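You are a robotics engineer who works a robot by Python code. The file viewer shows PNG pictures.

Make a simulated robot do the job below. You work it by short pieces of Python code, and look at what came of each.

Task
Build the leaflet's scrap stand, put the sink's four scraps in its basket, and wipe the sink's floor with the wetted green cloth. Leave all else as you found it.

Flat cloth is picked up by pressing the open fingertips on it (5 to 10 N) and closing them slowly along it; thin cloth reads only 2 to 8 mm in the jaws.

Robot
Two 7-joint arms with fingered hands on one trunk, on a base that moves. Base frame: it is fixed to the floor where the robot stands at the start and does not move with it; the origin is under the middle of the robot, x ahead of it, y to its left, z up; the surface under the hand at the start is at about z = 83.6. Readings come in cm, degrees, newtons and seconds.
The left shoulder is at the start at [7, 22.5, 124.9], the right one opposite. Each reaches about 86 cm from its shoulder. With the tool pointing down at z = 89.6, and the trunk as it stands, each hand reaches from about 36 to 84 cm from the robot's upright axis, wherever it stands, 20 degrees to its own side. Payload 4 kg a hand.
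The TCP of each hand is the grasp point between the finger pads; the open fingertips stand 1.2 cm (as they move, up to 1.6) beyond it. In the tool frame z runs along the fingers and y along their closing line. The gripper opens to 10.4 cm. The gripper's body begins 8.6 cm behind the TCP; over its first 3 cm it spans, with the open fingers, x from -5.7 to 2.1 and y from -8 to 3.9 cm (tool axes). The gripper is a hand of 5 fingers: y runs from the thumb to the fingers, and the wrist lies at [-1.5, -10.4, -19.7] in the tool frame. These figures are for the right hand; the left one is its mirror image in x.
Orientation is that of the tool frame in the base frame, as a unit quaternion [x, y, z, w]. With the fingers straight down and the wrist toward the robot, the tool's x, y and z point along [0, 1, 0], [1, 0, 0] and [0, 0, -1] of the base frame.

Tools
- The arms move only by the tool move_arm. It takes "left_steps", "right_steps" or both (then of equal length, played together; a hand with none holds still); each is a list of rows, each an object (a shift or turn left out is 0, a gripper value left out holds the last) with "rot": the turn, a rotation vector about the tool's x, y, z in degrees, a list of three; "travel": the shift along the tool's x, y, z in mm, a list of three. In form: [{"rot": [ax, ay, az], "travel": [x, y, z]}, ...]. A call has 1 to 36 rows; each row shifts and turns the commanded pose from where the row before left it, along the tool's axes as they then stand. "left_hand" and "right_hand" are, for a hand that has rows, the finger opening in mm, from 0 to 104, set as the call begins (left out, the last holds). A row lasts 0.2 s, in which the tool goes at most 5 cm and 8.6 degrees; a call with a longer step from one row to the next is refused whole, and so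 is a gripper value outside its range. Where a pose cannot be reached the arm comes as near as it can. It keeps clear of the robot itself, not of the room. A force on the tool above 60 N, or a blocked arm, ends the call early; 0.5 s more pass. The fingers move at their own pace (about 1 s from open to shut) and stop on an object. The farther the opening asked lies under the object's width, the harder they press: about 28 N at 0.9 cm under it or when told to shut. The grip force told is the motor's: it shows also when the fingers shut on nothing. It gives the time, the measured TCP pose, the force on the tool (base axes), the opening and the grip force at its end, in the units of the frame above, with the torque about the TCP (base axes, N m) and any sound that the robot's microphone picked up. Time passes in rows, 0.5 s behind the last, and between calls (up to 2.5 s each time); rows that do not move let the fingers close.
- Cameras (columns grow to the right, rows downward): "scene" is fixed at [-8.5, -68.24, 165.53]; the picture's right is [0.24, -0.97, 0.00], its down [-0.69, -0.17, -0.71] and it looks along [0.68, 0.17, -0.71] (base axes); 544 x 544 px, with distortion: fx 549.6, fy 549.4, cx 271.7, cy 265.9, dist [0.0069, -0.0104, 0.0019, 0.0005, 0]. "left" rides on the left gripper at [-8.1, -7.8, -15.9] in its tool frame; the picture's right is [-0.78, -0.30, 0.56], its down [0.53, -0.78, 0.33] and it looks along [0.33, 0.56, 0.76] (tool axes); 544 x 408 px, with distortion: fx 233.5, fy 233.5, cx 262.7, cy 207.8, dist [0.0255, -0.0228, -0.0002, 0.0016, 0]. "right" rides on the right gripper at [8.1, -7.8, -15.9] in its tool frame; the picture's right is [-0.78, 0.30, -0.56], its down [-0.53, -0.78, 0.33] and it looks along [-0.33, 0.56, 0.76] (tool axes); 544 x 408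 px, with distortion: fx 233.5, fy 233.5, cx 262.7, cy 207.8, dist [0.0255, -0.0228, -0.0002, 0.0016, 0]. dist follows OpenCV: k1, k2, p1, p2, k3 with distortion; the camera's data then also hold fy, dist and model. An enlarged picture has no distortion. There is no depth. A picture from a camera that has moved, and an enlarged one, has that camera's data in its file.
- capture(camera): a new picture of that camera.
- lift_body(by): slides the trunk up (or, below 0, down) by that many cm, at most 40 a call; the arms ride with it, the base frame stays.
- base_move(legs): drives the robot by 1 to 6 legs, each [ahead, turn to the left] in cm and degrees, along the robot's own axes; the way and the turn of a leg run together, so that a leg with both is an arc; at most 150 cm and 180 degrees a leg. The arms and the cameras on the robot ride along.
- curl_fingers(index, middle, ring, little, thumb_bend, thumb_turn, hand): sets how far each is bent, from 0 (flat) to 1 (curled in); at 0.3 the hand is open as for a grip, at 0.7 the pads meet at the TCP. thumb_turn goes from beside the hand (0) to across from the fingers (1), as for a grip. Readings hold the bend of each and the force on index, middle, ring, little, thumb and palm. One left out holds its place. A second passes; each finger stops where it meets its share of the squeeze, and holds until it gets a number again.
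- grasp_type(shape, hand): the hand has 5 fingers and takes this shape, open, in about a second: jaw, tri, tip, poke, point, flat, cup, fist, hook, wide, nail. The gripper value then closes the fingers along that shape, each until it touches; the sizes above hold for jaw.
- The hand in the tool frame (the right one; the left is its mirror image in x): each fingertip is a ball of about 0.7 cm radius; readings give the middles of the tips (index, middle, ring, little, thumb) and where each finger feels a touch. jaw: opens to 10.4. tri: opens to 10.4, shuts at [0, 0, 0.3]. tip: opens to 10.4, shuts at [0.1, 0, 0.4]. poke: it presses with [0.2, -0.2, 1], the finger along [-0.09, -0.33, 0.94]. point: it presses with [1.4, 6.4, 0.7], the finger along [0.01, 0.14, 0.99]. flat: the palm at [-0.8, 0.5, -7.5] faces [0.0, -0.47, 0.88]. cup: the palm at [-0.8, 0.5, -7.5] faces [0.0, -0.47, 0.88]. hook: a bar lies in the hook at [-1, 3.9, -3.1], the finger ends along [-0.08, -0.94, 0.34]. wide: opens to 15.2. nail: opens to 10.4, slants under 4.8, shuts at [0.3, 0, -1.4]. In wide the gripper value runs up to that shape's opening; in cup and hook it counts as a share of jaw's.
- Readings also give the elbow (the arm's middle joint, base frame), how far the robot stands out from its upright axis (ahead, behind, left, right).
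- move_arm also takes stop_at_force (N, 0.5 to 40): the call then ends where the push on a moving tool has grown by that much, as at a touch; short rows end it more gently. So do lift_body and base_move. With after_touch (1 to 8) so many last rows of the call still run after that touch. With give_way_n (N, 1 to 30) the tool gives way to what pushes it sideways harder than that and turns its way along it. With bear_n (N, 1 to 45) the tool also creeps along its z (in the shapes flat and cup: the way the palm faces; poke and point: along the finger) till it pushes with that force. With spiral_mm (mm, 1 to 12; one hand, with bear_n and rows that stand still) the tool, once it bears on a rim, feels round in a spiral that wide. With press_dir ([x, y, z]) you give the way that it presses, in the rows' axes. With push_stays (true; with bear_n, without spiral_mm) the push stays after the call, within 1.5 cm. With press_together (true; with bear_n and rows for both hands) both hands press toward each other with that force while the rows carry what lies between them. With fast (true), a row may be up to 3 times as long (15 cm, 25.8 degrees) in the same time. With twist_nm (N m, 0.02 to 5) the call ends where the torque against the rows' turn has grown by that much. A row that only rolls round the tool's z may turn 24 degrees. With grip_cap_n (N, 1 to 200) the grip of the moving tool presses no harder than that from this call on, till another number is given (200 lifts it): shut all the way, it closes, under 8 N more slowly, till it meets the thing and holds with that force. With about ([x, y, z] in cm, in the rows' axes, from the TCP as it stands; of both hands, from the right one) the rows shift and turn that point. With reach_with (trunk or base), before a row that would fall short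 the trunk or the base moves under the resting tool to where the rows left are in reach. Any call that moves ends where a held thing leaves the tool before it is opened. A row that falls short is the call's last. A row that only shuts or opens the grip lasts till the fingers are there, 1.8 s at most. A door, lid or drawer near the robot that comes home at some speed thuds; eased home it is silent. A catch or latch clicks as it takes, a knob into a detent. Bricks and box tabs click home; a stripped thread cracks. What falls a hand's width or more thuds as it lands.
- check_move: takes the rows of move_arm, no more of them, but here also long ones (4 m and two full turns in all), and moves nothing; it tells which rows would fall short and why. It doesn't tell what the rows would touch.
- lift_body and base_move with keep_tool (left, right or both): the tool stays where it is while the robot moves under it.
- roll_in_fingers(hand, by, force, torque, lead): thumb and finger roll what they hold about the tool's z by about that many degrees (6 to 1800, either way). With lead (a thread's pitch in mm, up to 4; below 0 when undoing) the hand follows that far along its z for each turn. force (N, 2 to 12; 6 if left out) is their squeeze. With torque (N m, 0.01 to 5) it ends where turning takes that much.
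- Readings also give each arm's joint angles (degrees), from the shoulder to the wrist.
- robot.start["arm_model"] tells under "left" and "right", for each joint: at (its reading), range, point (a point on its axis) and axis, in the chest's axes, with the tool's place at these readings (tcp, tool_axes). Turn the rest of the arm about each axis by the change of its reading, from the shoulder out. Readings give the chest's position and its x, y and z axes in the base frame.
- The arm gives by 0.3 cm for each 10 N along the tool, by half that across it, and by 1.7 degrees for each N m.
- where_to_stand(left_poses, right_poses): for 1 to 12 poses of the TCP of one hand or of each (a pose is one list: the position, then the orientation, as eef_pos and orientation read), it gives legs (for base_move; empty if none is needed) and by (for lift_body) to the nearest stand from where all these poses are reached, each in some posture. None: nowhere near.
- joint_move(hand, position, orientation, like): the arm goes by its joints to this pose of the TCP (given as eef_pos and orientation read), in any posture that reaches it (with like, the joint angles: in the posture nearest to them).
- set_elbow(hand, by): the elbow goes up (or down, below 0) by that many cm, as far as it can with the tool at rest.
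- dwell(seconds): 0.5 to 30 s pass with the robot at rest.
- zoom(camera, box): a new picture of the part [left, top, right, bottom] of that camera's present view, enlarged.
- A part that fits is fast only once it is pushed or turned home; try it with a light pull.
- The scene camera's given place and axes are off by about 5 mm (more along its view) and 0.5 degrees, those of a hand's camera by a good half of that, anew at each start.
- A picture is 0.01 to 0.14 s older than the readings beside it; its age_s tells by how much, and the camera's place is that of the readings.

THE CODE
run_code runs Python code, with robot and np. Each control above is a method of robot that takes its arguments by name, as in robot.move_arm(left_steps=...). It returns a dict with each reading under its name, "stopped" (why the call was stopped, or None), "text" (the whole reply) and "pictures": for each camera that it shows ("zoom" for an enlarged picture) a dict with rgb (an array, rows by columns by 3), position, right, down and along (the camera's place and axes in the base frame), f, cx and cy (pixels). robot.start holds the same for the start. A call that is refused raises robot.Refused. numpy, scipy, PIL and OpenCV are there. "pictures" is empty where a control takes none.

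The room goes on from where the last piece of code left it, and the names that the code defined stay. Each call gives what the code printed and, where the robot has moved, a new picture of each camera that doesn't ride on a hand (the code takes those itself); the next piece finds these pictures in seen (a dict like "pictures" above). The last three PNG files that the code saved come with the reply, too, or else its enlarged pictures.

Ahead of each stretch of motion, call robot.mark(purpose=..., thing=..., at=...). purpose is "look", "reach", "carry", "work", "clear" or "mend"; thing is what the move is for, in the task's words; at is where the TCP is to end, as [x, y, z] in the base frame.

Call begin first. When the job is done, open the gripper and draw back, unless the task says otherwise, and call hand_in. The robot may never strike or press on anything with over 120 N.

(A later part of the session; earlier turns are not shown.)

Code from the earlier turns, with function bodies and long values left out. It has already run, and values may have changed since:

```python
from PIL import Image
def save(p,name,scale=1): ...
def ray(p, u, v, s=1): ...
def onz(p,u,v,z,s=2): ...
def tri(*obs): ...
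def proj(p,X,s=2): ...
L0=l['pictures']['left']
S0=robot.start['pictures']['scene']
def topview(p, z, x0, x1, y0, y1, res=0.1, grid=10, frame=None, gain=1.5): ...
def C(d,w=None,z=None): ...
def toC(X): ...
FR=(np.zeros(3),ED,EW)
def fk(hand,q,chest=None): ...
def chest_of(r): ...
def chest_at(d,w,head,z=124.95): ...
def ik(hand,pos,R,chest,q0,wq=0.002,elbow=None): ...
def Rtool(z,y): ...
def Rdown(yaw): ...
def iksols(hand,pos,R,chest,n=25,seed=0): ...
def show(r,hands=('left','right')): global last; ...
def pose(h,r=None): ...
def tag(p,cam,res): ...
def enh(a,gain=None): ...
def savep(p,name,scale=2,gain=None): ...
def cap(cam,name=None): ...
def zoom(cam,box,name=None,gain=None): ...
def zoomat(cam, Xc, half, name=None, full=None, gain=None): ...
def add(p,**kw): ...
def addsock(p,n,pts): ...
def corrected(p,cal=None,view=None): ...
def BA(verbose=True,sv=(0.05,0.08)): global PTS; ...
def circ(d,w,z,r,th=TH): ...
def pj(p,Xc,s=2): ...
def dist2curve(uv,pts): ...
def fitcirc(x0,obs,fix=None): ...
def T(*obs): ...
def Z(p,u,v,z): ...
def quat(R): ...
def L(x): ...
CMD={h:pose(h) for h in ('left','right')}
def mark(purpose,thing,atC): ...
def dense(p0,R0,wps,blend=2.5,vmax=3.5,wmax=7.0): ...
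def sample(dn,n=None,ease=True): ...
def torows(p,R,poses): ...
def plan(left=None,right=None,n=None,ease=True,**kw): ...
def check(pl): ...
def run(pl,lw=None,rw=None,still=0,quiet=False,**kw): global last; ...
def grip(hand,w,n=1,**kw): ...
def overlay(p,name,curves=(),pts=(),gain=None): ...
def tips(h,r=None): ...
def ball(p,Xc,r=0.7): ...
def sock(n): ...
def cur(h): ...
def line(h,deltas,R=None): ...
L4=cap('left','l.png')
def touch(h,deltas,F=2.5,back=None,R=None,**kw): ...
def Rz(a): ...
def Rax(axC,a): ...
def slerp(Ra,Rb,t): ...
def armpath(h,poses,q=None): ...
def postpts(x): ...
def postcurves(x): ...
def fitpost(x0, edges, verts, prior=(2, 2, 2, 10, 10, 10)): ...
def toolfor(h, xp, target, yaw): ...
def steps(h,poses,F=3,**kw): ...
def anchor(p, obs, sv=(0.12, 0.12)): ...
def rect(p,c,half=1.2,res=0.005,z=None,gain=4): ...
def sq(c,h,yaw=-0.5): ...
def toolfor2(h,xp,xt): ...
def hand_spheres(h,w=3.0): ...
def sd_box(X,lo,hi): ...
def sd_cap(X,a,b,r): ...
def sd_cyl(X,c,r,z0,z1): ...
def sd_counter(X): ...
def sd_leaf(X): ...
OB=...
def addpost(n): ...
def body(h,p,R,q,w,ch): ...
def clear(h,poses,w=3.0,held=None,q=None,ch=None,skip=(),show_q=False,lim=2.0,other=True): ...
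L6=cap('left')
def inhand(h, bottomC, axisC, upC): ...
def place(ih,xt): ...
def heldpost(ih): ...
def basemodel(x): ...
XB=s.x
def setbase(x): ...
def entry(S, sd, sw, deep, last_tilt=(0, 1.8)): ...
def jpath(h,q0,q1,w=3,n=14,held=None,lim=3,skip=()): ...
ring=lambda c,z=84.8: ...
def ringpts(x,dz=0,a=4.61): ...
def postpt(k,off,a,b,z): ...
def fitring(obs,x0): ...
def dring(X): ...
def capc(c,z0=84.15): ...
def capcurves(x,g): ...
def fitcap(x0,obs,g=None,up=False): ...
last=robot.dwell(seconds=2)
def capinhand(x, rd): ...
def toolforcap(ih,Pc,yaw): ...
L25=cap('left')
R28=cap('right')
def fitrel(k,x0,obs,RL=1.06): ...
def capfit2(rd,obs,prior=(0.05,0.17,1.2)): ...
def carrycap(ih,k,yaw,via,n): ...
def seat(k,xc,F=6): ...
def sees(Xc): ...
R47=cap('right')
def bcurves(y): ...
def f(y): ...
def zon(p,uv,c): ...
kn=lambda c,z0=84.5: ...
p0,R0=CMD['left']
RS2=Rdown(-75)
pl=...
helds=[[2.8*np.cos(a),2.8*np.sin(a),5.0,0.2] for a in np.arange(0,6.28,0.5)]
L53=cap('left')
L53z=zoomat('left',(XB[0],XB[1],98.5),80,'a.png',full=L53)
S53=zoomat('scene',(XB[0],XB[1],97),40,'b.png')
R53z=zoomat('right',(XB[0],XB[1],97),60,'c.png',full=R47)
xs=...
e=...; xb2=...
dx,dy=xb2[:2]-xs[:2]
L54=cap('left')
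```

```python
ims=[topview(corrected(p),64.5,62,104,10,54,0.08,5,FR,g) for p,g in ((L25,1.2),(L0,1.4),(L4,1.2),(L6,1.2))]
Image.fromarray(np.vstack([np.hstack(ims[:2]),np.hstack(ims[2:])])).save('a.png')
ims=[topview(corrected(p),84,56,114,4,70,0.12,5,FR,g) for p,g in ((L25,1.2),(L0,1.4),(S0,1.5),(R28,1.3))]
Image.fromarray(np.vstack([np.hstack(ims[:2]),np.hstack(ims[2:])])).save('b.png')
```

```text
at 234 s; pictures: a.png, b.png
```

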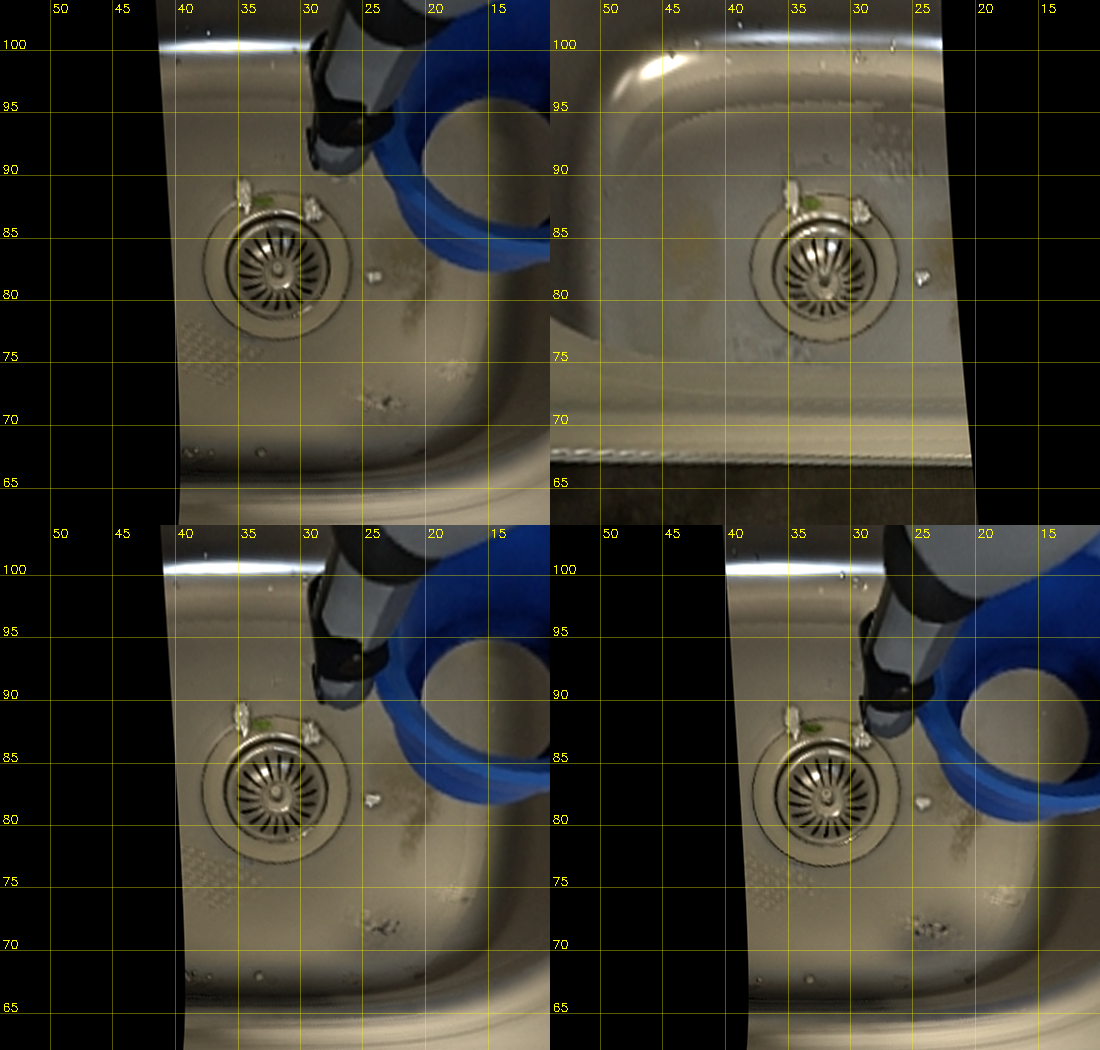

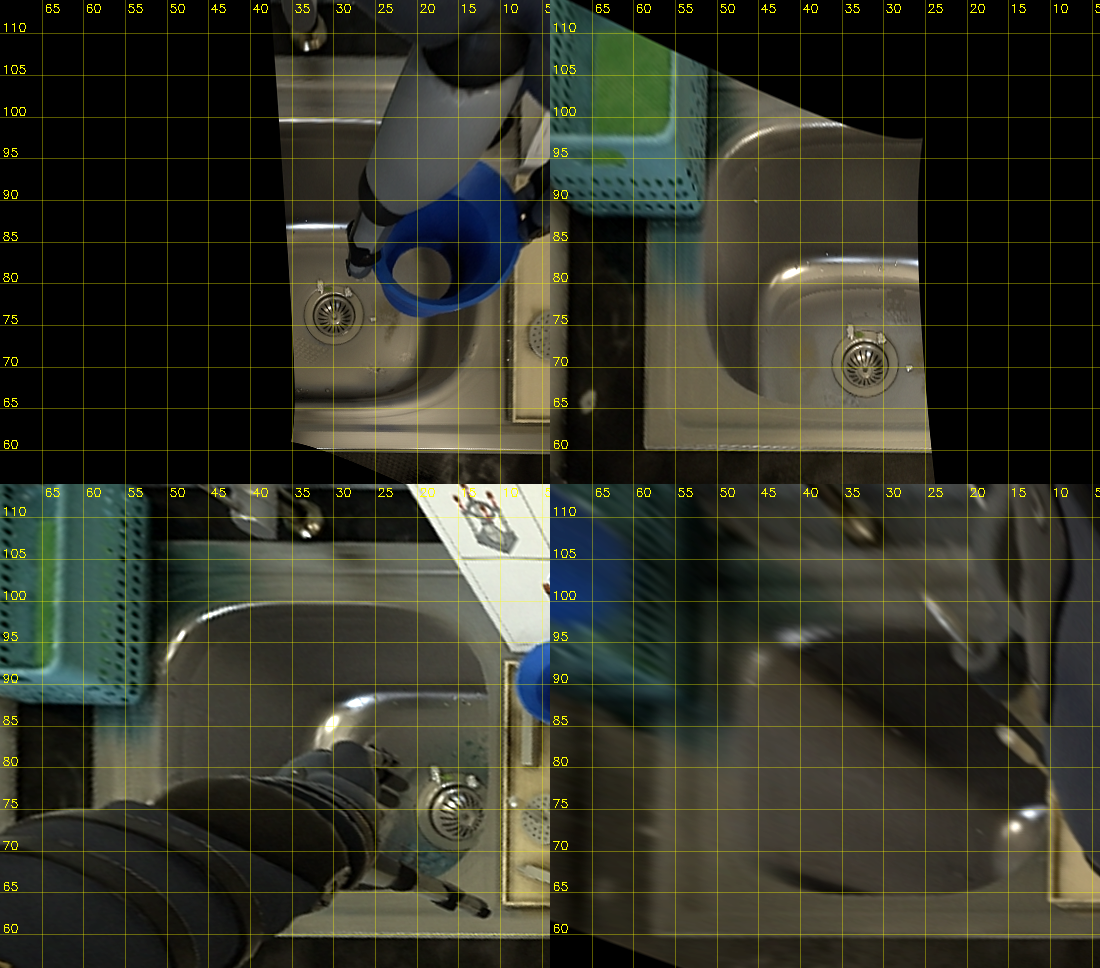

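```python
def sd_counter(X):
    zz=np.clip((84-X[:,2])/19.5,0,1); sh=1.5*zz
    q=np.abs(X[:,:2]-[82.3,31.8])-np.array([17.3-11,19.7-11]); rr=np.linalg.norm(np.maximum(q,0),axis=1)+np.minimum(q.max(1),0)-11
    top=sd_box(X,(51.3,-200,0),(200,200,84.0))
    a=-rr-sh; b=X[:,2]-64.5; F_=4.0
    inner=np.where((a<F_)&(b<F_),F_-np.hypot(F_-a,F_-b),np.minimum(a,b))
    hole=np.where(X[:,2]>84,np.hypot(np.maximum(-rr,0),X[:,2]-84),inner)
    return np.where(rr<0,hole,top)
OB['counter']=sd_counter
def Rlean(yaw,lean,dirn=None):
    a=np.radians(yaw if dirn is None else dirn); return Rax((np.sin(a),-np.cos(a),0),lean)@Rdown(yaw)
print(toC(Rlean(0,30)[:,2]))
print(last['chest position'],toC(np.array(last['chest position'])),toC(fk('left',last['left_joint angles'],chest_of(last))[2]))
def evalpose(h,P,R,ch,q0,w=2.0,skip=(),elbow=None):
    q,ep,er=ik(h,C(P),R,ch,q0,wq=0.003,elbow=elbow); X,rad,nm,pts=body(h,C(P),R,q,w,ch)
    m=np.array([n in ('forearm','upper','wrist','flange','cam') for n in nm]); best=(99,)
    for k,f in OB.items():
        if k in skip: continue
        dv=(f(X)-rad)[m]; j=dv.argmin()
        if dv[j]<best[0]: best=(round(float(dv[j]),1),k,np.array(nm)[m][j])
    return q,round(ep+er/10,1),best,pts[3].round(0)
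poses={'foil1 y-90':((88.3,34.5,65.7),Rdown(-90)),'foil1 y0':((88.3,34.5,65.7),Rdown(0)),'foil3':((82,24,65.7),Rdown(-30)),'basket':((70.6,-11.5,99.5),Rdown(-75)),'cloth':((98,60,86),Rdown(10)),'cloth l15':((98,60,86),Rlean(10,15)),'wipeFL':((92,43,66),Rlean(0,10)),'wipeNL':((72,43,66),Rlean(0,-10)),'wipeNR':((72,20,66),Rlean(-20,-10))}
for head in (-25,-35,-45):
  for z in (116,122):
    ch=chest_at(21.5,2.2,head-45,z); print('heading',head,'z',z)
    for k,(P,R) in poses.items():
        q,e,b,el=evalpose('left',P,R,ch,[50,40,-60,70,70,-50,-20]); print('   ',k,q.round(0),e,b,el)
```

```text
[ 0.5   0.   -0.87]
[16.96, -13.05, 126.8] [ 21.22   2.76 126.8 ] [[ 26.38  18.98 126.81]
 [ 25.59  25.93 126.8 ]
 [ 35.11  27.05 124.38]
 [ 57.59  27.65 118.7 ]
 [ 62.53  18.88 117.68]
 [ 69.11  -1.12 116.52]
 [ 69.98  -4.31 112.13]]
heading -25 z 116
    foil1 y-90 [  46.   45.  -38.    7.  103.  -79. -123.] 1.0 (0.3, 'teal', np.str_('wrist')) [ 64.  32. 101.]
    foil1 y0 [  1.  61. -22.  75.  40. -32.  38.] 0.0 (2.4, 'counter', np.str_('forearm')) [51. 44. 99.]
    foil3 [  5.  67. -38.  88.  50. -23.  21.] 0.0 (1.8, 'counter', np.str_('forearm')) [ 52.  46. 102.]
    basket [ 68.  41. -56. 114.  71. -78.  16.] 0.0 (12.0, 'basket', np.str_('flange')) [ 68.  28. 107.]
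    cloth [ 64.  64. -39.   7.  82. -49. -33.] 0.6 (2.9, 'sidewall', np.str_('flange')) [ 63.  40. 111.]
    cloth l15 [ 27.  79. -39.  40. 111. -25. -23.] 0.0 (1.4, 'teal', np.str_('flange')) [ 55.  47. 110.]
    wipeFL [  2.  61. -21.  58.  60. -14.  15.] 0.0 (0.9, 'counter', np.str_('forearm')) [52. 44. 99.]
    wipeNL [ 33.  91. -96.  93.  12. -13. 101.] 0.0 (-2.6, 'counter', np.str_('flange')) [ 52.  49. 115.]
    wipeNR [ -2.  68. -39. 108.  28. -45.  55.] 0.0 (-2.5, 'counter', np.str_('cam')) [ 51.  46. 102.]
heading -25 z 122
    foil1 y-90 [  41.   43.  -43.    7.  111.  -70. -126.] 2.9 (0.3, 'teal', np.str_('wrist')) [ 62.  32. 104.]
    foil1 y0 [  5.  51. -22.  62.  40. -27.  29.] 0.0 (2.8, 'counter', np.str_('forearm')) [ 51.  41. 101.]
    foil3 [  5.  58. -38.  77.  54. -19.   9.] 0.0 (1.9, 'counter', np.str_('forearm')) [ 52.  43. 104.]
    basket [ 60.  41. -58. 114.  65. -73.  14.] 0.0 (12.0, 'basket', np.str_('flange')) [ 67.  28. 110.]
    cloth [ 53.  62. -27.   7.  79. -42. -36.] 1.4 (2.9, 'sidewall', np.str_('flange')) [ 62.  40. 114.]
    cloth l15 [ 26.  67. -22.  27. 104. -27. -37.] 0.0 (1.4, 'teal', np.str_('flange')) [ 57.  44. 111.]
    wipeFL [ 30.  60. -79.  41.  74.   7.  30.] 0.0 (1.9, 'counter', np.str_('flange')) [ 58.  41. 106.]
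    wipeNL [-32.  44.  17.  82.  49. -38.   8.] 0.0 (-2.6, 'counter', np.str_('flange')) [ 37.  45. 101.]
    wipeNR [ -9.  53. -26.  97.  25. -43.  40.] 0.0 (-2.5, 'counter', np.str_('cam')) [ 47.  44. 101.]
heading -35 z 116
    foil1 y-90 [  33.   55.  -28.    8.  109.  -81. -126.] 0.4 (0.3, 'teal', np.str_('wrist')) [ 65.  31. 100.]
    foil1 y0 [-23.  47.  20.  78.  41. -39.  19.] 0.0 (0.3, 'counter', np.str_('forearm')) [49. 41. 95.]
    foil3 [-29.  46.  15.  92.  55. -37.  -8.] 0.0 (-0.7, 'counter', np.str_('forearm')) [46. 42. 95.]
    basket [ 63.  56. -51. 123.  73. -76.  20.] 0.0 (12.0, 'basket', np.str_('flange')) [ 70.  28. 108.]
    cloth [ 42.  76. -31.   7.  98. -49. -38.] 0.4 (2.9, 'sidewall', np.str_('flange')) [ 64.  39. 111.]
    cloth l15 [-13.  65.  48.  40.  72. -42. -29.] 0.0 (1.4, 'teal', np.str_('flange')) [ 56.  43. 103.]
    wipeFL [ 11.  80. -72.  61. 110.  13.   7.] 0.0 (1.9, 'counter', np.str_('flange')) [ 60.  42. 109.]
    wipeNL [ 17.  96. -97.  92. 131.  17.  -8.] 0.0 (-2.6, 'counter', np.str_('flange')) [ 58.  44. 118.]
    wipeNR [ 12.  85. -70. 111.  10. -34.  93.] 0.0 (-2.5, 'counter', np.str_('cam')) [ 60.  42. 111.]
heading -35 z 122
    foil1 y-90 [  29.   51.  -31.    7.  115.  -72. -129.] 2.3 (0.3, 'teal', np.str_('wrist')) [ 64.  30. 104.]
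    foil1 y0 [-16.  48.   7.  65.  42. -28.  20.] 0.0 (2.5, 'counter', np.str_('forearm')) [ 51.  39. 100.]
    foil3 [-22.  56.  -9.  80.  57. -18.   3.] 0.0 (1.9, 'counter', np.str_('forearm')) [ 52.  42. 104.]
    basket [ 54.  57. -53. 123.  66. -70.  18.] 0.0 (12.0, 'basket', np.str_('flange')) [ 69.  29. 112.]
    cloth [ 30.  72. -17.   7.  97. -43. -41.] 1.3 (2.9, 'sidewall', np.str_('flange')) [ 64.  38. 114.]
    cloth l15 [ -8.  69.  20.  27. 104. -30. -43.] 0.0 (1.4, 'teal', np.str_('flange')) [ 58.  42. 110.]
    wipeFL [  8.  67. -65.  44.  81.  12.  30.] 0.0 (1.9, 'counter', np.str_('flange')) [ 60.  39. 108.]
    wipeNL [ 10.  86. -93.  82. 126.  19.  -1.] 0.0 (-2.6, 'counter', np.str_('flange')) [ 59.  43. 118.]
    wipeNR [-31.  51.  -5. 101.  24. -40.  41.] 0.0 (-2.5, 'counter', np.str_('cam')) [ 47.  43. 103.]
heading -45 z 116
    foil1 y-90 [  14.   61.  -25.    7.  128.  -82. -130.] 0.4 (0.3, 'teal', np.str_('wrist')) [ 67.  29. 100.]
    foil1 y0 [ 18.  90. -92.  78. 142.  17. -10.] 0.0 (7.6, 'counter', np.str_('forearm')) [ 66.  36. 114.]
    foil3 [ 20.  92. -92.  93. 120.  21. -16.] 0.0 (2.6, 'counter', np.str_('cam')) [ 66.  36. 115.]
    basket [ 58.  75. -48. 130.  77. -69.  23.] 0.0 (12.0, 'basket', np.str_('flange')) [ 71.  29. 112.]
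    cloth [-24.  81.   8.   6. 129. -48. -44.] 1.0 (2.9, 'sidewall', np.str_('flange')) [ 65.  36. 111.]
    cloth l15 [-36.  62.  73.  33.  80. -43. -38.] 0.0 (1.4, 'teal', np.str_('flange')) [ 58.  40. 105.]
    wipeFL [  3.  84. -86.  59. 109.  28.  29.] 0.0 (1.9, 'counter', np.str_('flange')) [ 66.  36. 111.]
    wipeNL [  15.   96. -114.   90.  115.   31.   21.] 0.0 (-2.6, 'counter', np.str_('flange')) [ 65.  37. 117.]
    wipeNR [  29.   93. -100.  113.  -12.  -32.  124.] 0.0 (-2.5, 'counter', np.str_('cam')) [ 66.  37. 116.]
heading -45 z 122
    foil1 y-90 [  11.   57.  -25.    7.  129.  -73. -133.] 2.2 (0.3, 'teal', np.str_('wrist')) [ 65.  29. 104.]
    foil1 y0 [ 10.  79. -85.  66. 134.  17.  -2.] 0.0 (7.6, 'counter', np.str_('forearm')) [ 66.  35. 114.]
    foil3 [  9.  81. -83.  81. 113.  22. -11.] 0.0 (2.6, 'counter', np.str_('cam')) [ 66.  35. 115.]
    basket [ 50.  76. -52. 130.  68. -60.  24.] 0.0 (12.0, 'basket', np.str_('flange')) [ 70.  30. 117.]
    cloth [ 170.  108. -123.    8.   68.  -45.  -45.] 1.8 (2.9, 'sidewall', np.str_('flange')) [ 65.  36. 113.]
    cloth l15 [-12.  79. -85.  14.  68.  36.  99.] 0.0 (1.4, 'teal', np.str_('flange')) [ 64.  37. 114.]
    wipeFL [-10.  70. -63.  42.  90.  23.  38.] 0.0 (1.9, 'counter', np.str_('flange')) [ 63.  36. 109.]
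    wipeNL [ -3.  85. -98.  79. 116.  32.  23.] 0.0 (-2.6, 'counter', np.str_('flange')) [ 65.  37. 117.]
    wipeNR [-12.  82. -60. 102. -15. -31. 123.] 0.0 (-2.5, 'counter', np.str_('cam')) [ 65.  36. 116.]
at 234 s; pictures: none, as the robot has not moved
```

```python
p0,R0=CMD['left']; RH=Rdown(-30)
sv=dict(CMD); CMD['left']=(p0+np.array([0,0,2.8]),R0)
pl=plan(left=[((71.3,-8,101.5),slerp(R0,RH,0.1)),((75,5,101.5),slerp(R0,RH,0.45)),((80,20,98),slerp(R0,RH,0.85)),((82,25,95),RH)],n=14)
q=clear('left',pl['left'],w=2,show_q=4,lim=3)
CMD.update(sv)
pH=pl['left'][-1][0]
for hd in np.linspace(6.3,-25,7):
    ch=chest_at(21.3,2.6,hd-45,126.8); q,ep,er=ik('left',pH,RH,ch,q,wq=0.01); print(round(hd),q.round(0),round(ep,2),toC(fk('left',q,ch)[2][3]).round(0))
ch=chest_at(21.3,2.6,-70,119.8)
sv=dict(CMD); CMD['left']=(pH+np.array([0,0,-7]),RH)
for tgt,yw in (((82,24,65.7),-30),((87.2,29,65.7),-20),((88.3,34.5,65.7),0)):
    pl2=plan(left=[((tgt[0],tgt[1],74),Rdown(yw)),(tgt,Rdown(yw))],n=10)
    clear('left',pl2['left'],w=2,q=q,ch=ch,show_q=5,lim=4,other=False)
CMD.update(sv)
```

```text
0 [ 70.7 -10.6 100.2] [ 79.   2. -88.  81.  80. -53.  -2.] 0.0 0.0 elb [ 58.  29. 121.]
4 [ 74.    1.5 101.5] [ 81.  20. -87.  93.  76. -53.   9.] 0.0 0.0 elb [ 56.  39. 122.]
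8 [77.9 13.7 99.5] [ 79.  34. -87.  94.  73. -51.  12.] 0.0 0.0 elb [ 51.  46. 121.]
12 [81.7 24.3 95.4] [ 75.  41. -87.  86.  72. -45.  11.] 0.0 0.0 elb [ 49.  49. 120.]
13 [82. 25. 95.] [ 74.  41. -87.  85.  72. -45.  11.] 0.0 0.0 elb [ 48.  49. 120.]
clearances<3: {('sieve', 'tip'): (1.7, 0), ('basket', 'tip'): (1.9, 0)}
6 [ 74.  42. -87.  85.  72. -45.  11.] 0.0 [ 48.  49. 120.]
1 [ 73.  50. -87.  91.  70. -44.  15.] 0.0 [ 49.  50. 120.]
-4 [ 72.  59. -87.  96.  69. -43.  17.] 0.0 [ 50.  50. 121.]
-9 [ 71.  67. -87. 100.  68. -41.  20.] 0.0 [ 50.  51. 122.]
-15 [ 70.  76. -88. 104.  68. -39.  21.] 0.0 [ 51.  51. 123.]
-20 [ 68.  84. -88. 107.  67. -36.  23.] 0.0 [ 51.  50. 125.]
-25 [ 67.  93. -90. 110.  68. -33.  24.] 0.0 [ 52.  50. 127.]
0 [82.  24.9 87.2] [ 66.  92. -91. 109.  66. -31.  25.] 0.0 0.0 elb [ 52.  50. 119.]
5 [82.  24.  73.8] [ 51.  78. -94.  95.  38. -17.  51.] 0.0 0.1 elb [ 57.  46. 114.]
9 [82.  24.  65.7] [ 36.  68. -84.  81.  23. -11.  61.] 0.0 0.0 elb [ 57.  44. 108.]
clearances<4: {('counter', 'cam'): (2.6, 9), ('counter', 'tip'): (-0.0, 9), ('counter', 'fing'): (1.6, 9), ('counter', 'thumb'): (1.7, 9), ('counter', 'forearm'): (3.0, 9)}
0 [82.3 25.2 87.2] [ 66.  92. -91. 108.  67. -32.  25.] 0.0 0.0 elb [ 52.  50. 119.]
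5 [87.  28.8 74.3] [ 54.  77. -95.  85.  52. -16.  44.] 0.0 0.0 elb [ 57.  46. 114.]
9 [87.2 29.  65.7] [ 42.  66. -90.  69.  43.  -8.  51.] 0.0 0.0 elb [ 59.  42. 108.]
clearances<4: {('counter', 'tip'): (-0.0, 9), ('counter', 'fing'): (1.6, 9), ('counter', 'thumb'): (1.7, 9)}
0 [82.3 25.5 87.2] [ 66.  92. -91. 109.  66. -32.  26.] 0.0 0.0 elb [ 52.  50. 119.]
5 [87.8 33.8 75. ] [ 54.  79. -95.  85.  38. -24.  70.] 0.0 0.0 elb [ 56.  46. 115.]
9 [88.3 34.5 65.7] [ 41.  67. -90.  67.  25. -16.  84.] 0.0 0.0 elb [ 58.  43. 109.]
clearances<4: {('counter', 'tip'): (-0.0, 9), ('counter', 'fing'): (1.6, 9), ('counter', 'thumb'): (1.7, 9)}
at 234 s; pictures: none, as the robot has not moved
```

```python
mark('clear','sieve',toC(p0)+np.array([0,0,2.8]))
r=run(line('left',[(0,0,0),(0,0,0.1),(0,0,1.0),(0,0,1.7)]),lw=20)
mark('reach','scrap',(82,24,65.7))
pl=plan(left=[((71.3,-8,101.5),slerp(R0,RH,0.1)),((75,5,101.5),slerp(R0,RH,0.45)),((80,20,98),slerp(R0,RH,0.85)),((82,25,95),RH)],n=14)
r=run(pl)
L55=cap('left'); savep(L55,'a.png')
L55z=zoomat('left',(85,29,64.8),45,'b.png',full=L55)
S55=zoomat('scene',(XB[0],XB[1],93),55,'c.png')
```

```text
t 236.3 stopped None base [16.76, -13.58, -38.7] chest [17.02, -13.03, 126.98]
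left C [ 70.52 -11.59  99.94] y [ 0.26 -0.96  0.  ] z [ 0. -0. -1.] F [ 0.57 -0.14  0.5 ] T [-0.01  0.01 -0.01] w 1.88 g 0.0 ff [0.0, 0.0, 0.0, 0.1, 0.1, 0.0]
   q [78.2, 0.4, -88.2, 79.6, 79.8, -52.4, -3.1] elbow [ 57.59  27.99 120.12]
   >> left joints allow a turn about the tool's z of: [60.0, -100.0]
   err [-0.01 -0.06  0.15] [-0.1  -0.06  0.2 ] rows 4
t 239.5 stopped None base [16.76, -13.58, -38.7] chest [17.13, -13.23, 126.76]
left C [81.93 25.   94.87] y [ 0.87 -0.5   0.01] z [ 0.01 -0.   -1.  ] F [0.35 0.21 0.2 ] T [-0.01  0.01  0.02] w 1.88 g 0.0 ff [0.0, 0.1, 0.0, 0.0, 0.1, 0.0]
   q [73.7, 41.2, -86.9, 85.2, 71.4, -44.4, 11.5] elbow [ 48.21  49.12 119.7 ]
   >> left joints allow a turn about the tool's z of: [80.0, -160.0]
   err [-0.07  0.   -0.13] [-0.28 -0.36 -0.07] rows 14
at 240 s; pictures: scene, a.png, b.png, c.png
```

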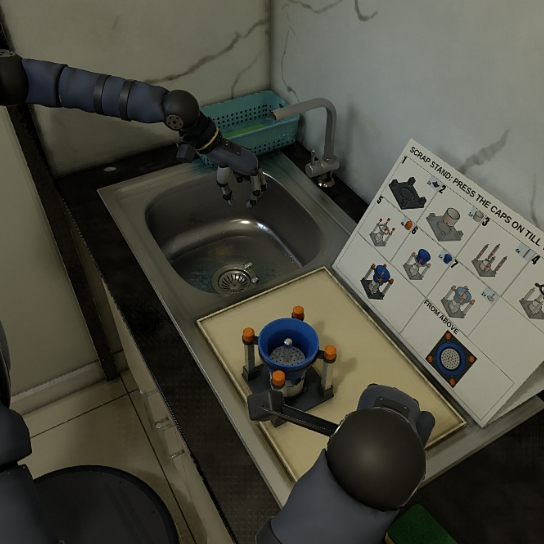

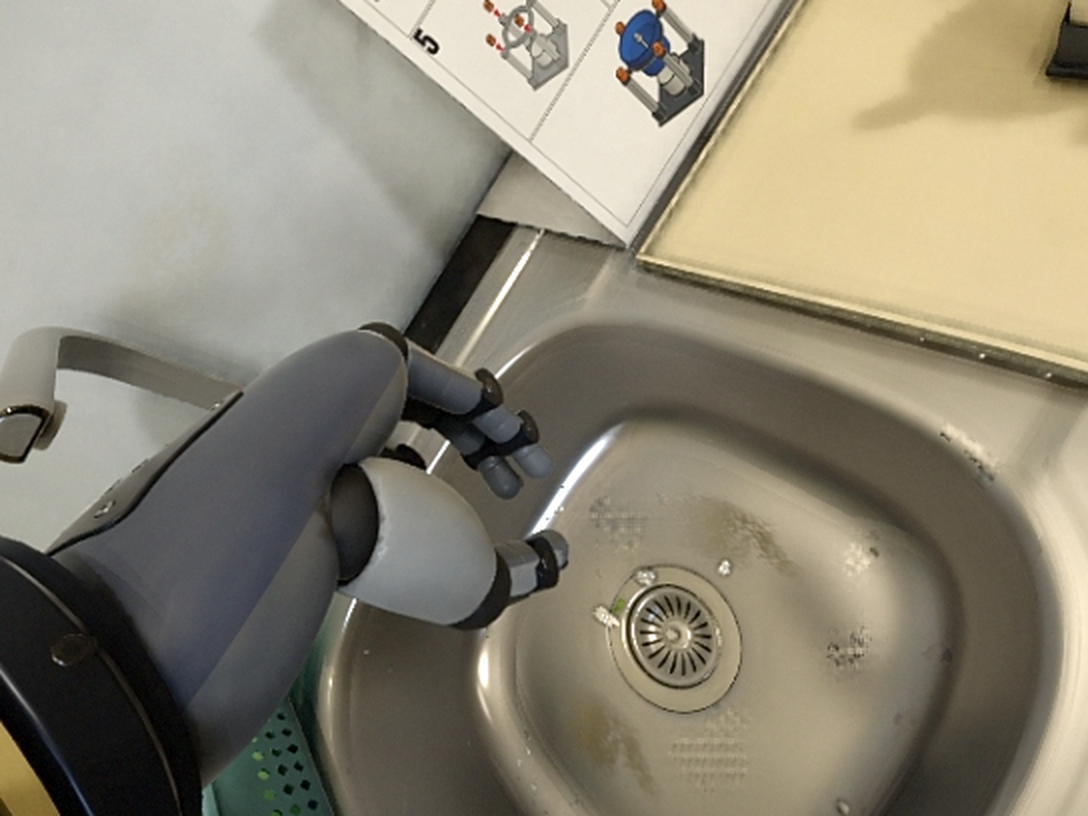

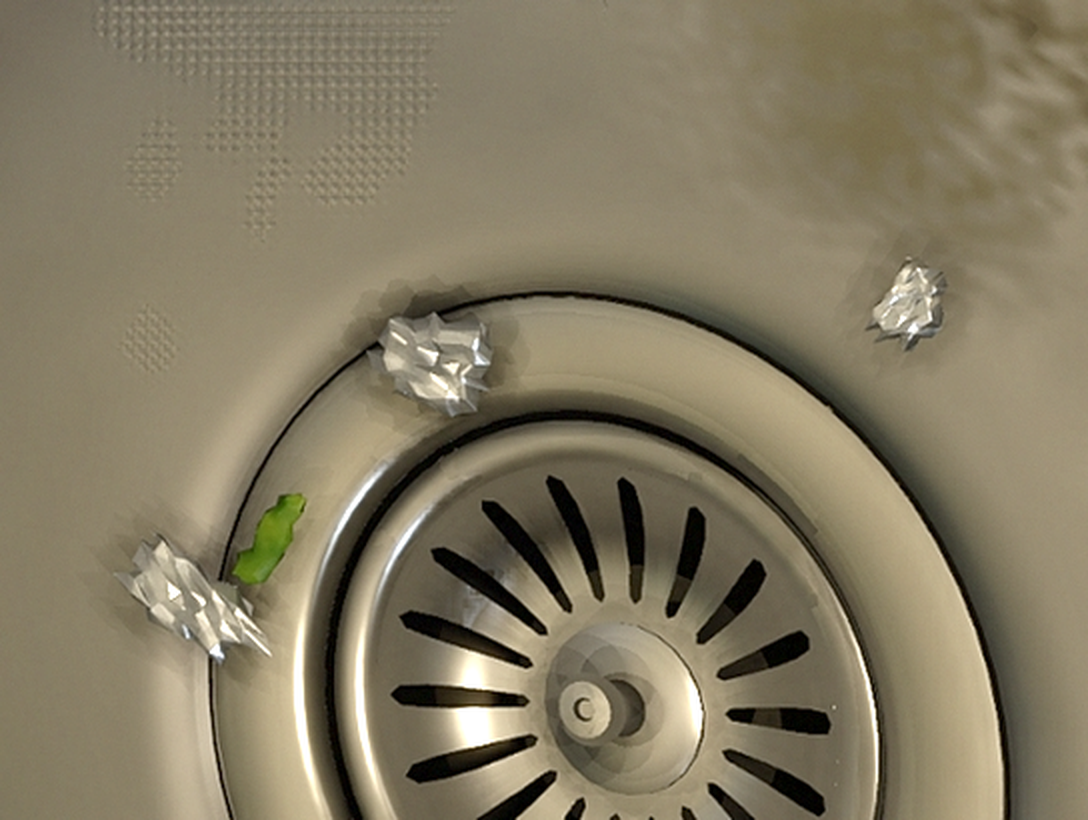

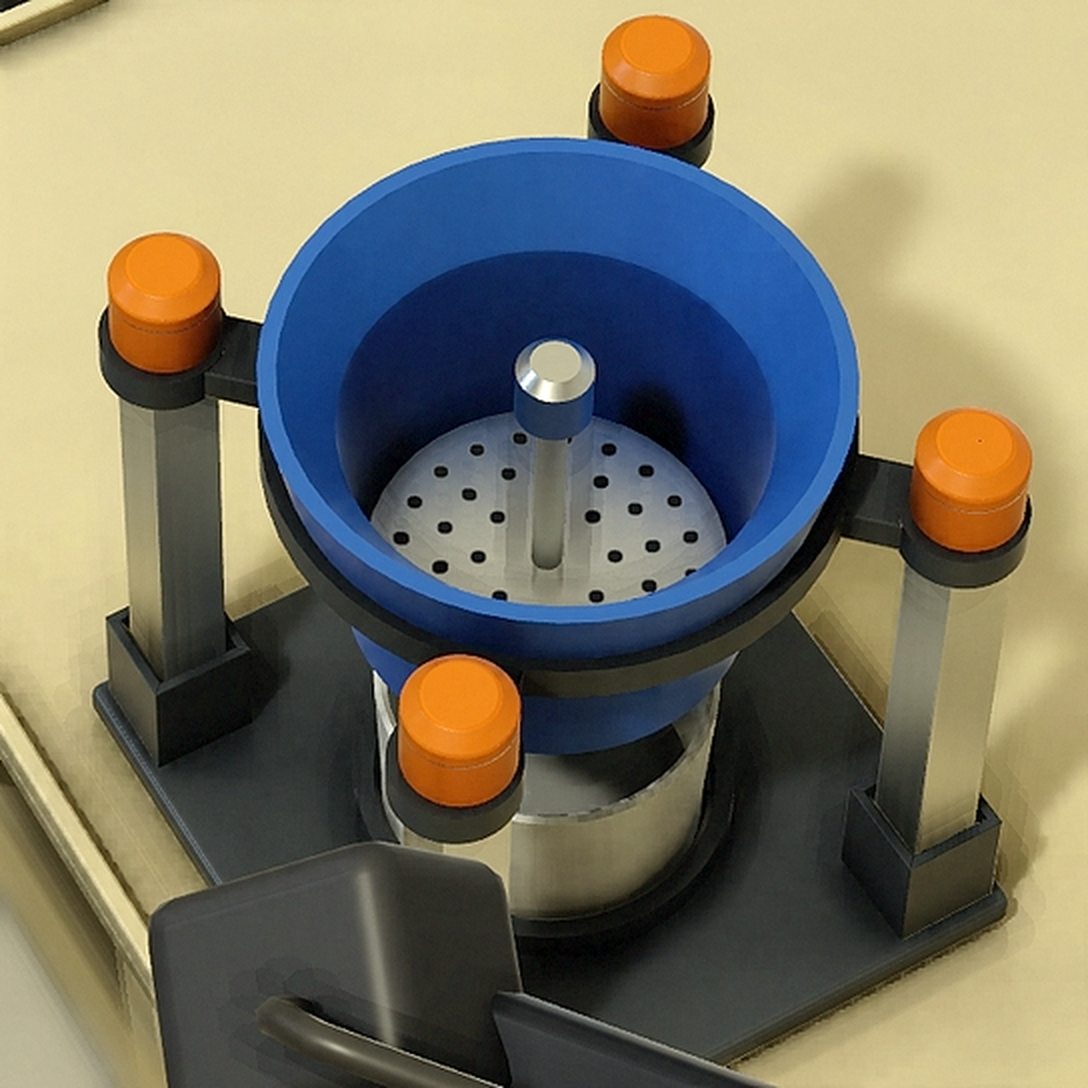

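```python
S56=zoomat('scene',(85.5,30.5,64.8),25,'a.png',gain=1.8)
L56=zoomat('left',(82.3,31.8,64.5),130,'b.png',full=L55)
L56z=zoomat('left',(87.6,32,64.8),25,'c.png',full=L55)
```

```text
at 240 s; pictures: a.png, b.png, c.png
```

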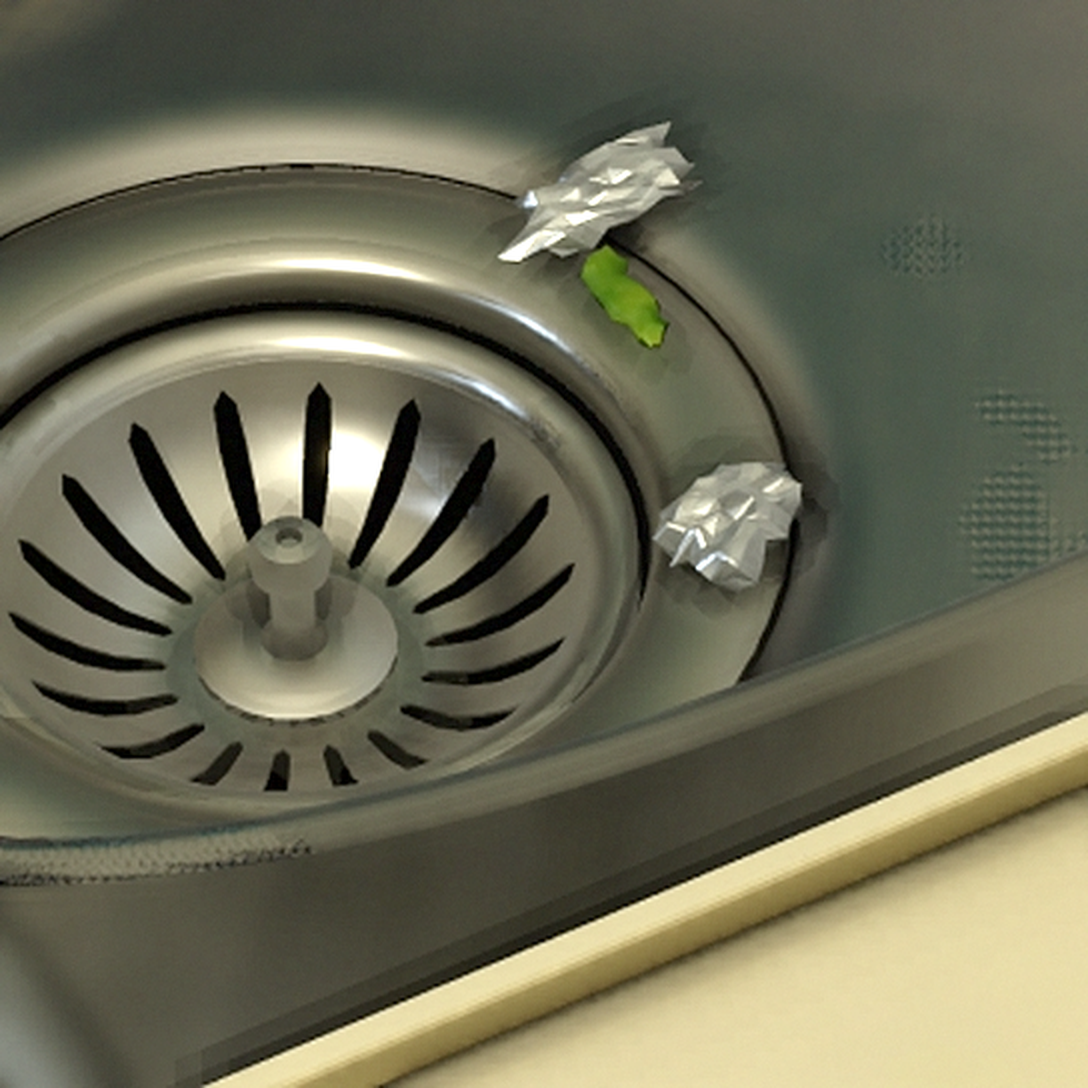

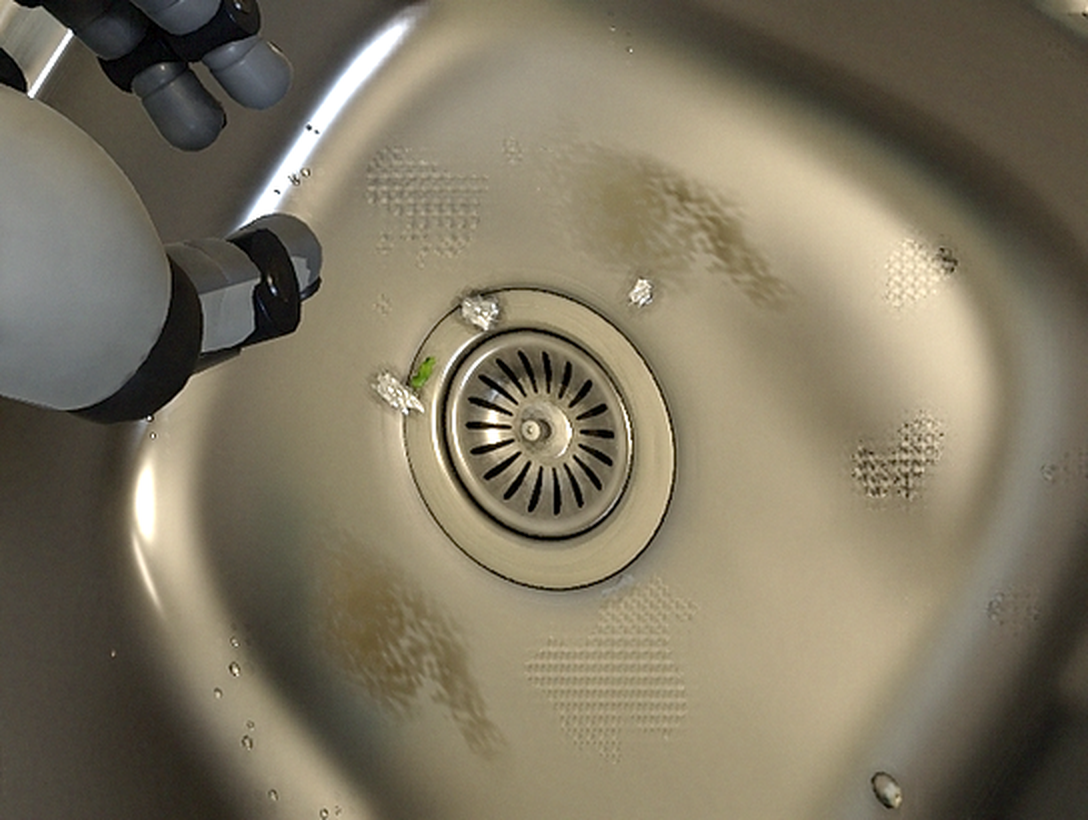

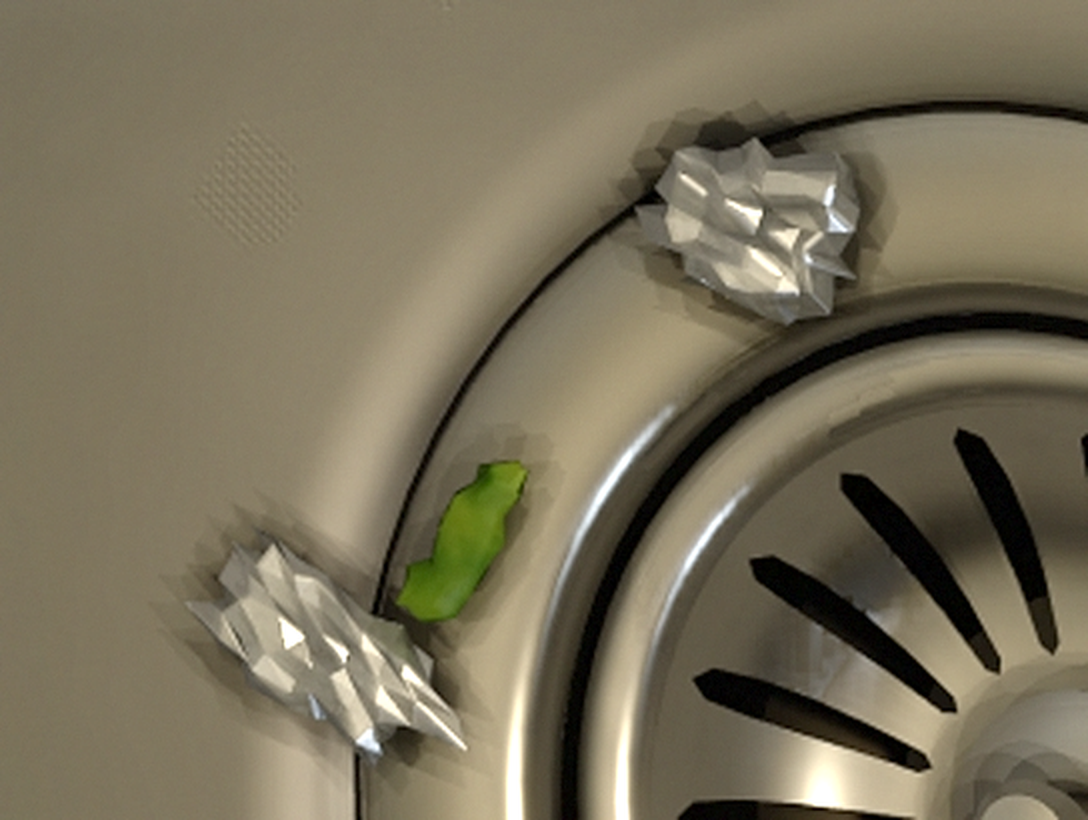

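```python
print('knob',T((S56,290,537),(L55z,585,710)))
print('spike',T((S56,500,260),(L56z,467,750)),'facet',T((S56,605,177),(L56z,292,633)),'far spike',T((S56,670,123),(L56z,185,600)))
print('leaf',T((S56,657,345),(L56z,505,462)),T((S56,590,255),(L56z,425,620)))
fl,e=fitcirc([82.5,32,64.3,5.9],[(S56,[(0,240),(150,180),(300,165),(450,182),(650,265),(750,375),(785,450),(770,625)]),(L55z,[(215,700),(230,540),(300,405),(540,294),(700,325),(830,405),(950,570),(1005,750)])]); print('flange',fl,e)
fi,e=fitcirc([82.5,32,64.1,4.2],[(S56,[(0,420),(130,335),(290,305),(450,330),(570,400),(640,520)]),(L55z,[(330,680),(370,535),(450,450),(560,413),(680,435),(790,515),(865,640)])]); print('inner',fi,e)
for nm,p,uv in (('foil1',L56z,(320,650)),('leaf',L56z,(465,545)),('foil2',L56z,(755,228)),('foil3',L55z,(910,305))): print(nm,Z(p,*uv,fl[2]+0.4))
tv=topview(corrected(L55z),fl[2]+0.3,79,92,21,38,0.018,1,FR,1.0); Image.fromarray(tv).save('a.png')
tv=topview(corrected(L56),fl[2],64,100,12,52,0.04,2,FR,1.0); Image.fromarray(tv).save('b.png')
```

```text
knob (array([82.73, 32.2 , 64.04]), [0.02, 0.02])
spike (array([86.89, 34.69, 64.32]), [0.03, 0.03]) facet (array([88.48, 34.83, 64.86]), [0.11, 0.11]) far spike (array([89.56, 35.29, 64.79]), [0.05, 0.05])
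leaf (array([87.86, 32.49, 64.37]), [0.1, 0.1]) (array([87.72, 34.  , 64.59]), [0.02, 0.02])
flange [82.73 32.18 64.34  5.85] 8.325431736775817
inner [82.66 32.19 63.67  4.18] 4.1502220974907535
foil1 [88.34 34.8  64.74]
leaf [87.74 33.2  64.74]
foil2 [87.05 29.36 64.74]
foil3 [81.77 24.45 64.74]
at 240 s; pictures: a.png, b.png
```

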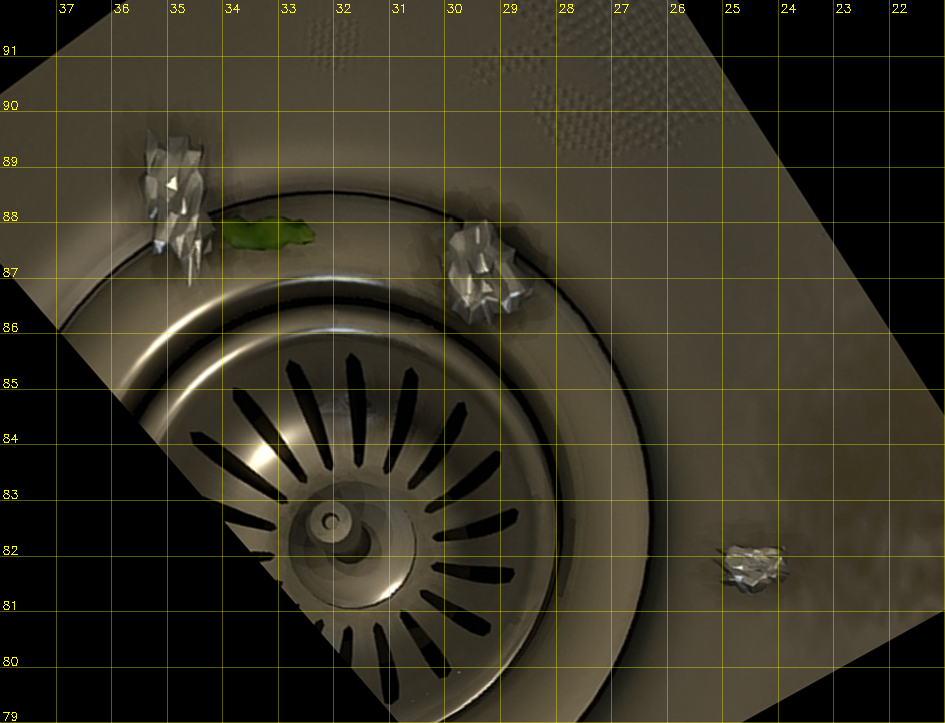

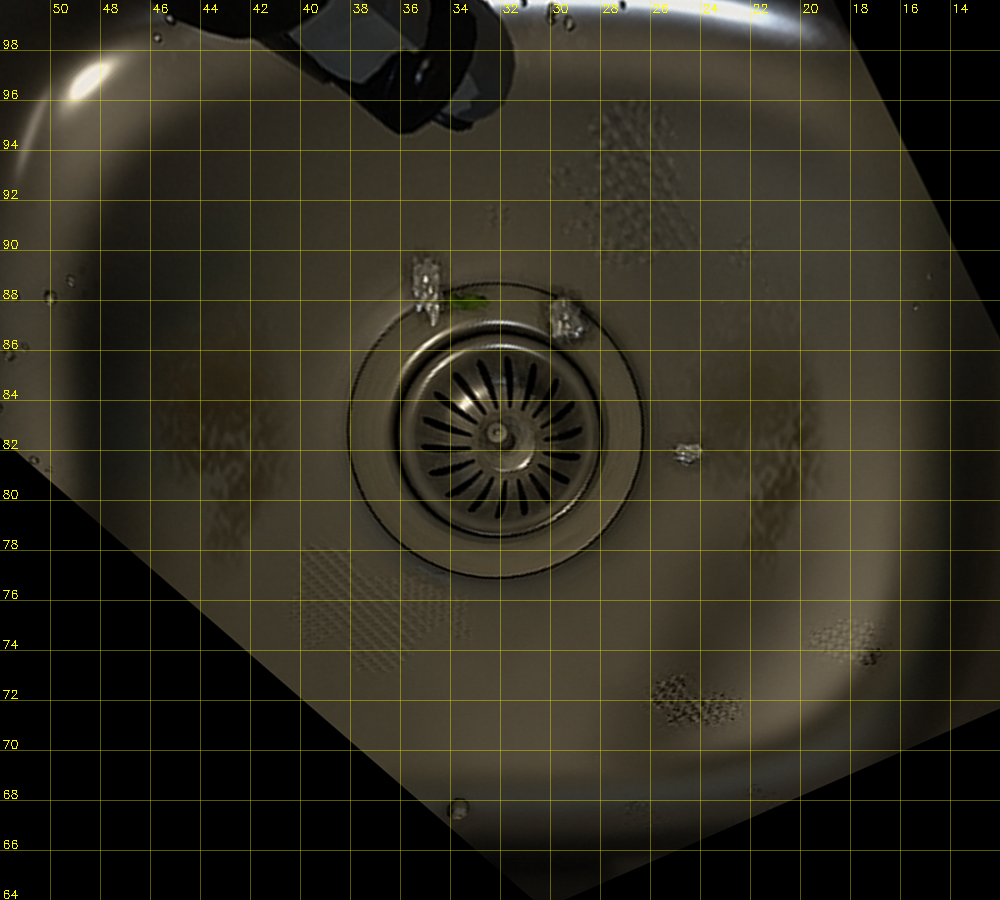

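```python
SC={'foil3':np.array([81.8,24.45]),'foil2':np.array([87.05,29.35]),'foil1':np.array([88.35,34.8]),'leaf':np.array([87.78,33.2])}
mark('reach','scrap',(*SC['foil3'],65))
last=robot.base_move(legs=[[0,-31]],keep_tool='left'); show(last)
print(last['text'][:600])
```

```text
t 244.7 stopped None base [17.28, -12.79, -69.5] chest [17.02, -13.05, 126.67]
left C [81.9 25.  94.9] y [ 0.86 -0.5   0.01] z [ 0.   -0.01 -1.  ] F [-0.42  0.14 -0.4 ] T [-0.01 -0.03  0.  ] w 1.88 g 0.0 ff [0.0, 0.0, 0.1, 0.0, 0.0, 0.0]
   q [66.3, 91.7, -89.4, 109.4, 67.9, -32.3, 23.3] elbow [ 51.75  49.94 126.47]
right C [ 40.19 -52.72 105.92] y [ 1.    0.06 -0.  ] z [-0.  0. -1.] F [ 0.07  0.21 -0.2 ] T [ 0.01 -0.01  0.  ] w 2.99 g 0.2 ff [0.0, 0.0, 0.0, 0.0, 0.0, 0.1]
   q [-13.5, 58.7, 36.3, 118.2, 81.2, -85.2, -16.5] elbow [  4.61 -45.86 111.  ]
time_s: 244.7
left_eef_pos: [75.59, -40.23, 94.9]
left_orientation: [0.992, 0.129, -0.002, 0.004]
left_ft_force: [-0.2, 0.4, -0.4]
left_ft_torque: [-0.03, -0.01, 0.0]
left_width: 1.88
left_gripper_force: 0.0
left_shape: tri
left_bend: [0.62, 0.63, 0.95, 0.96, 0.63, 1.0]
left_finger forces: [0.0, 0.0, 0.1, 0.0, 0.0, 0.0]
left_fingertips: [[-0.92, 1.75, 0.39], [0.9, 1.72, 0.39], [2.52, -0.75, -5.63], [3.6, -0.86, -6.25], [0.05, -1.77, 0.31]]
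left_joint angles: [66.3, 91.7, -89.4, 109.4, 67.9, -32.3, 23.3]
left_elbow: [71.9, -1.28, 126.47]
right_eef_pos: [-8.86, -65.7, 105.92]
right_orientation:
at 245 s; pictures: scene
```

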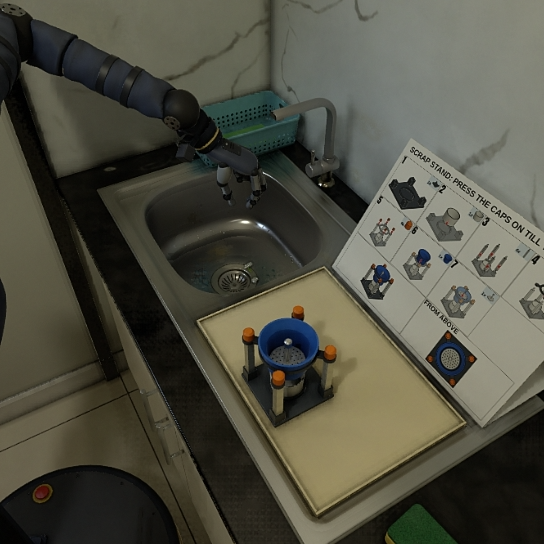

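```python
CMD['left']=pose('left'); CMD['right']=pose('right')
last=robot.lift_body(by=-7); show(last)
last=robot.grasp_type(shape='nail',hand='left'); show(last,('left',))
print(last['left_fingertips'])
CMD['left']=pose('left'); CMD['right']=pose('right')
L57=cap('left'); savep(L57,'a.png')
R57=cap('right'); savep(R57,'b.png')
```

```text
t 246.1 stopped None base [17.28, -12.79, -69.4] chest [17.0, -13.03, 119.77]
left C [81.92 25.12 87.85] y [ 0.86 -0.5   0.01] z [ 0.01 -0.01 -1.  ] F [-0.28 -0.42  0.2 ] T [-0.02  0.02  0.03] w 1.88 g 0.0 ff [0.0, 0.1, 0.0, 0.0, 0.1, 0.0]
   q [65.7, 91.8, -88.6, 109.5, 68.1, -32.4, 23.2] elbow [ 51.48  49.96 119.3 ]
right C [ 40.38 -52.64  99.1 ] y [1.   0.06 0.  ] z [ 0.  0. -1.] F [-0.07  0.64 -0.4 ] T [ 0.02 -0.04  0.  ] w 2.99 g 0.1 ff [0.0, 0.0, 0.0, 0.0, 0.0, 0.0]
   q [-13.5, 58.9, 36.3, 118.2, 81.3, -85.1, -16.4] elbow [  4.31 -45.78 103.82]
t 247.0 stopped None base [17.28, -12.79, -69.4] chest [17.0, -13.05, 119.77]
left C [81.96 25.21 87.94] y [ 0.86 -0.5   0.01] z [ 0.01 -0.01 -1.  ] F [-0.   -0.57 -0.7 ] T [ 0.01 -0.01  0.  ] w 9.75 g 0.0 ff [0.0, 0.0, 0.0, 0.0, 0.0, 0.0]
   q [65.6, 91.7, -88.6, 109.4, 68.0, -32.4, 23.3] elbow [ 51.48  49.96 119.3 ]
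[[-0.08, 5.82, 0.16], [0.94, -0.21, -4.49], [2.52, -0.75, -5.63], [3.6, -0.86, -6.25], [-0.08, -5.87, 0.15]]
at 248 s; pictures: scene, a.png, b.png
```

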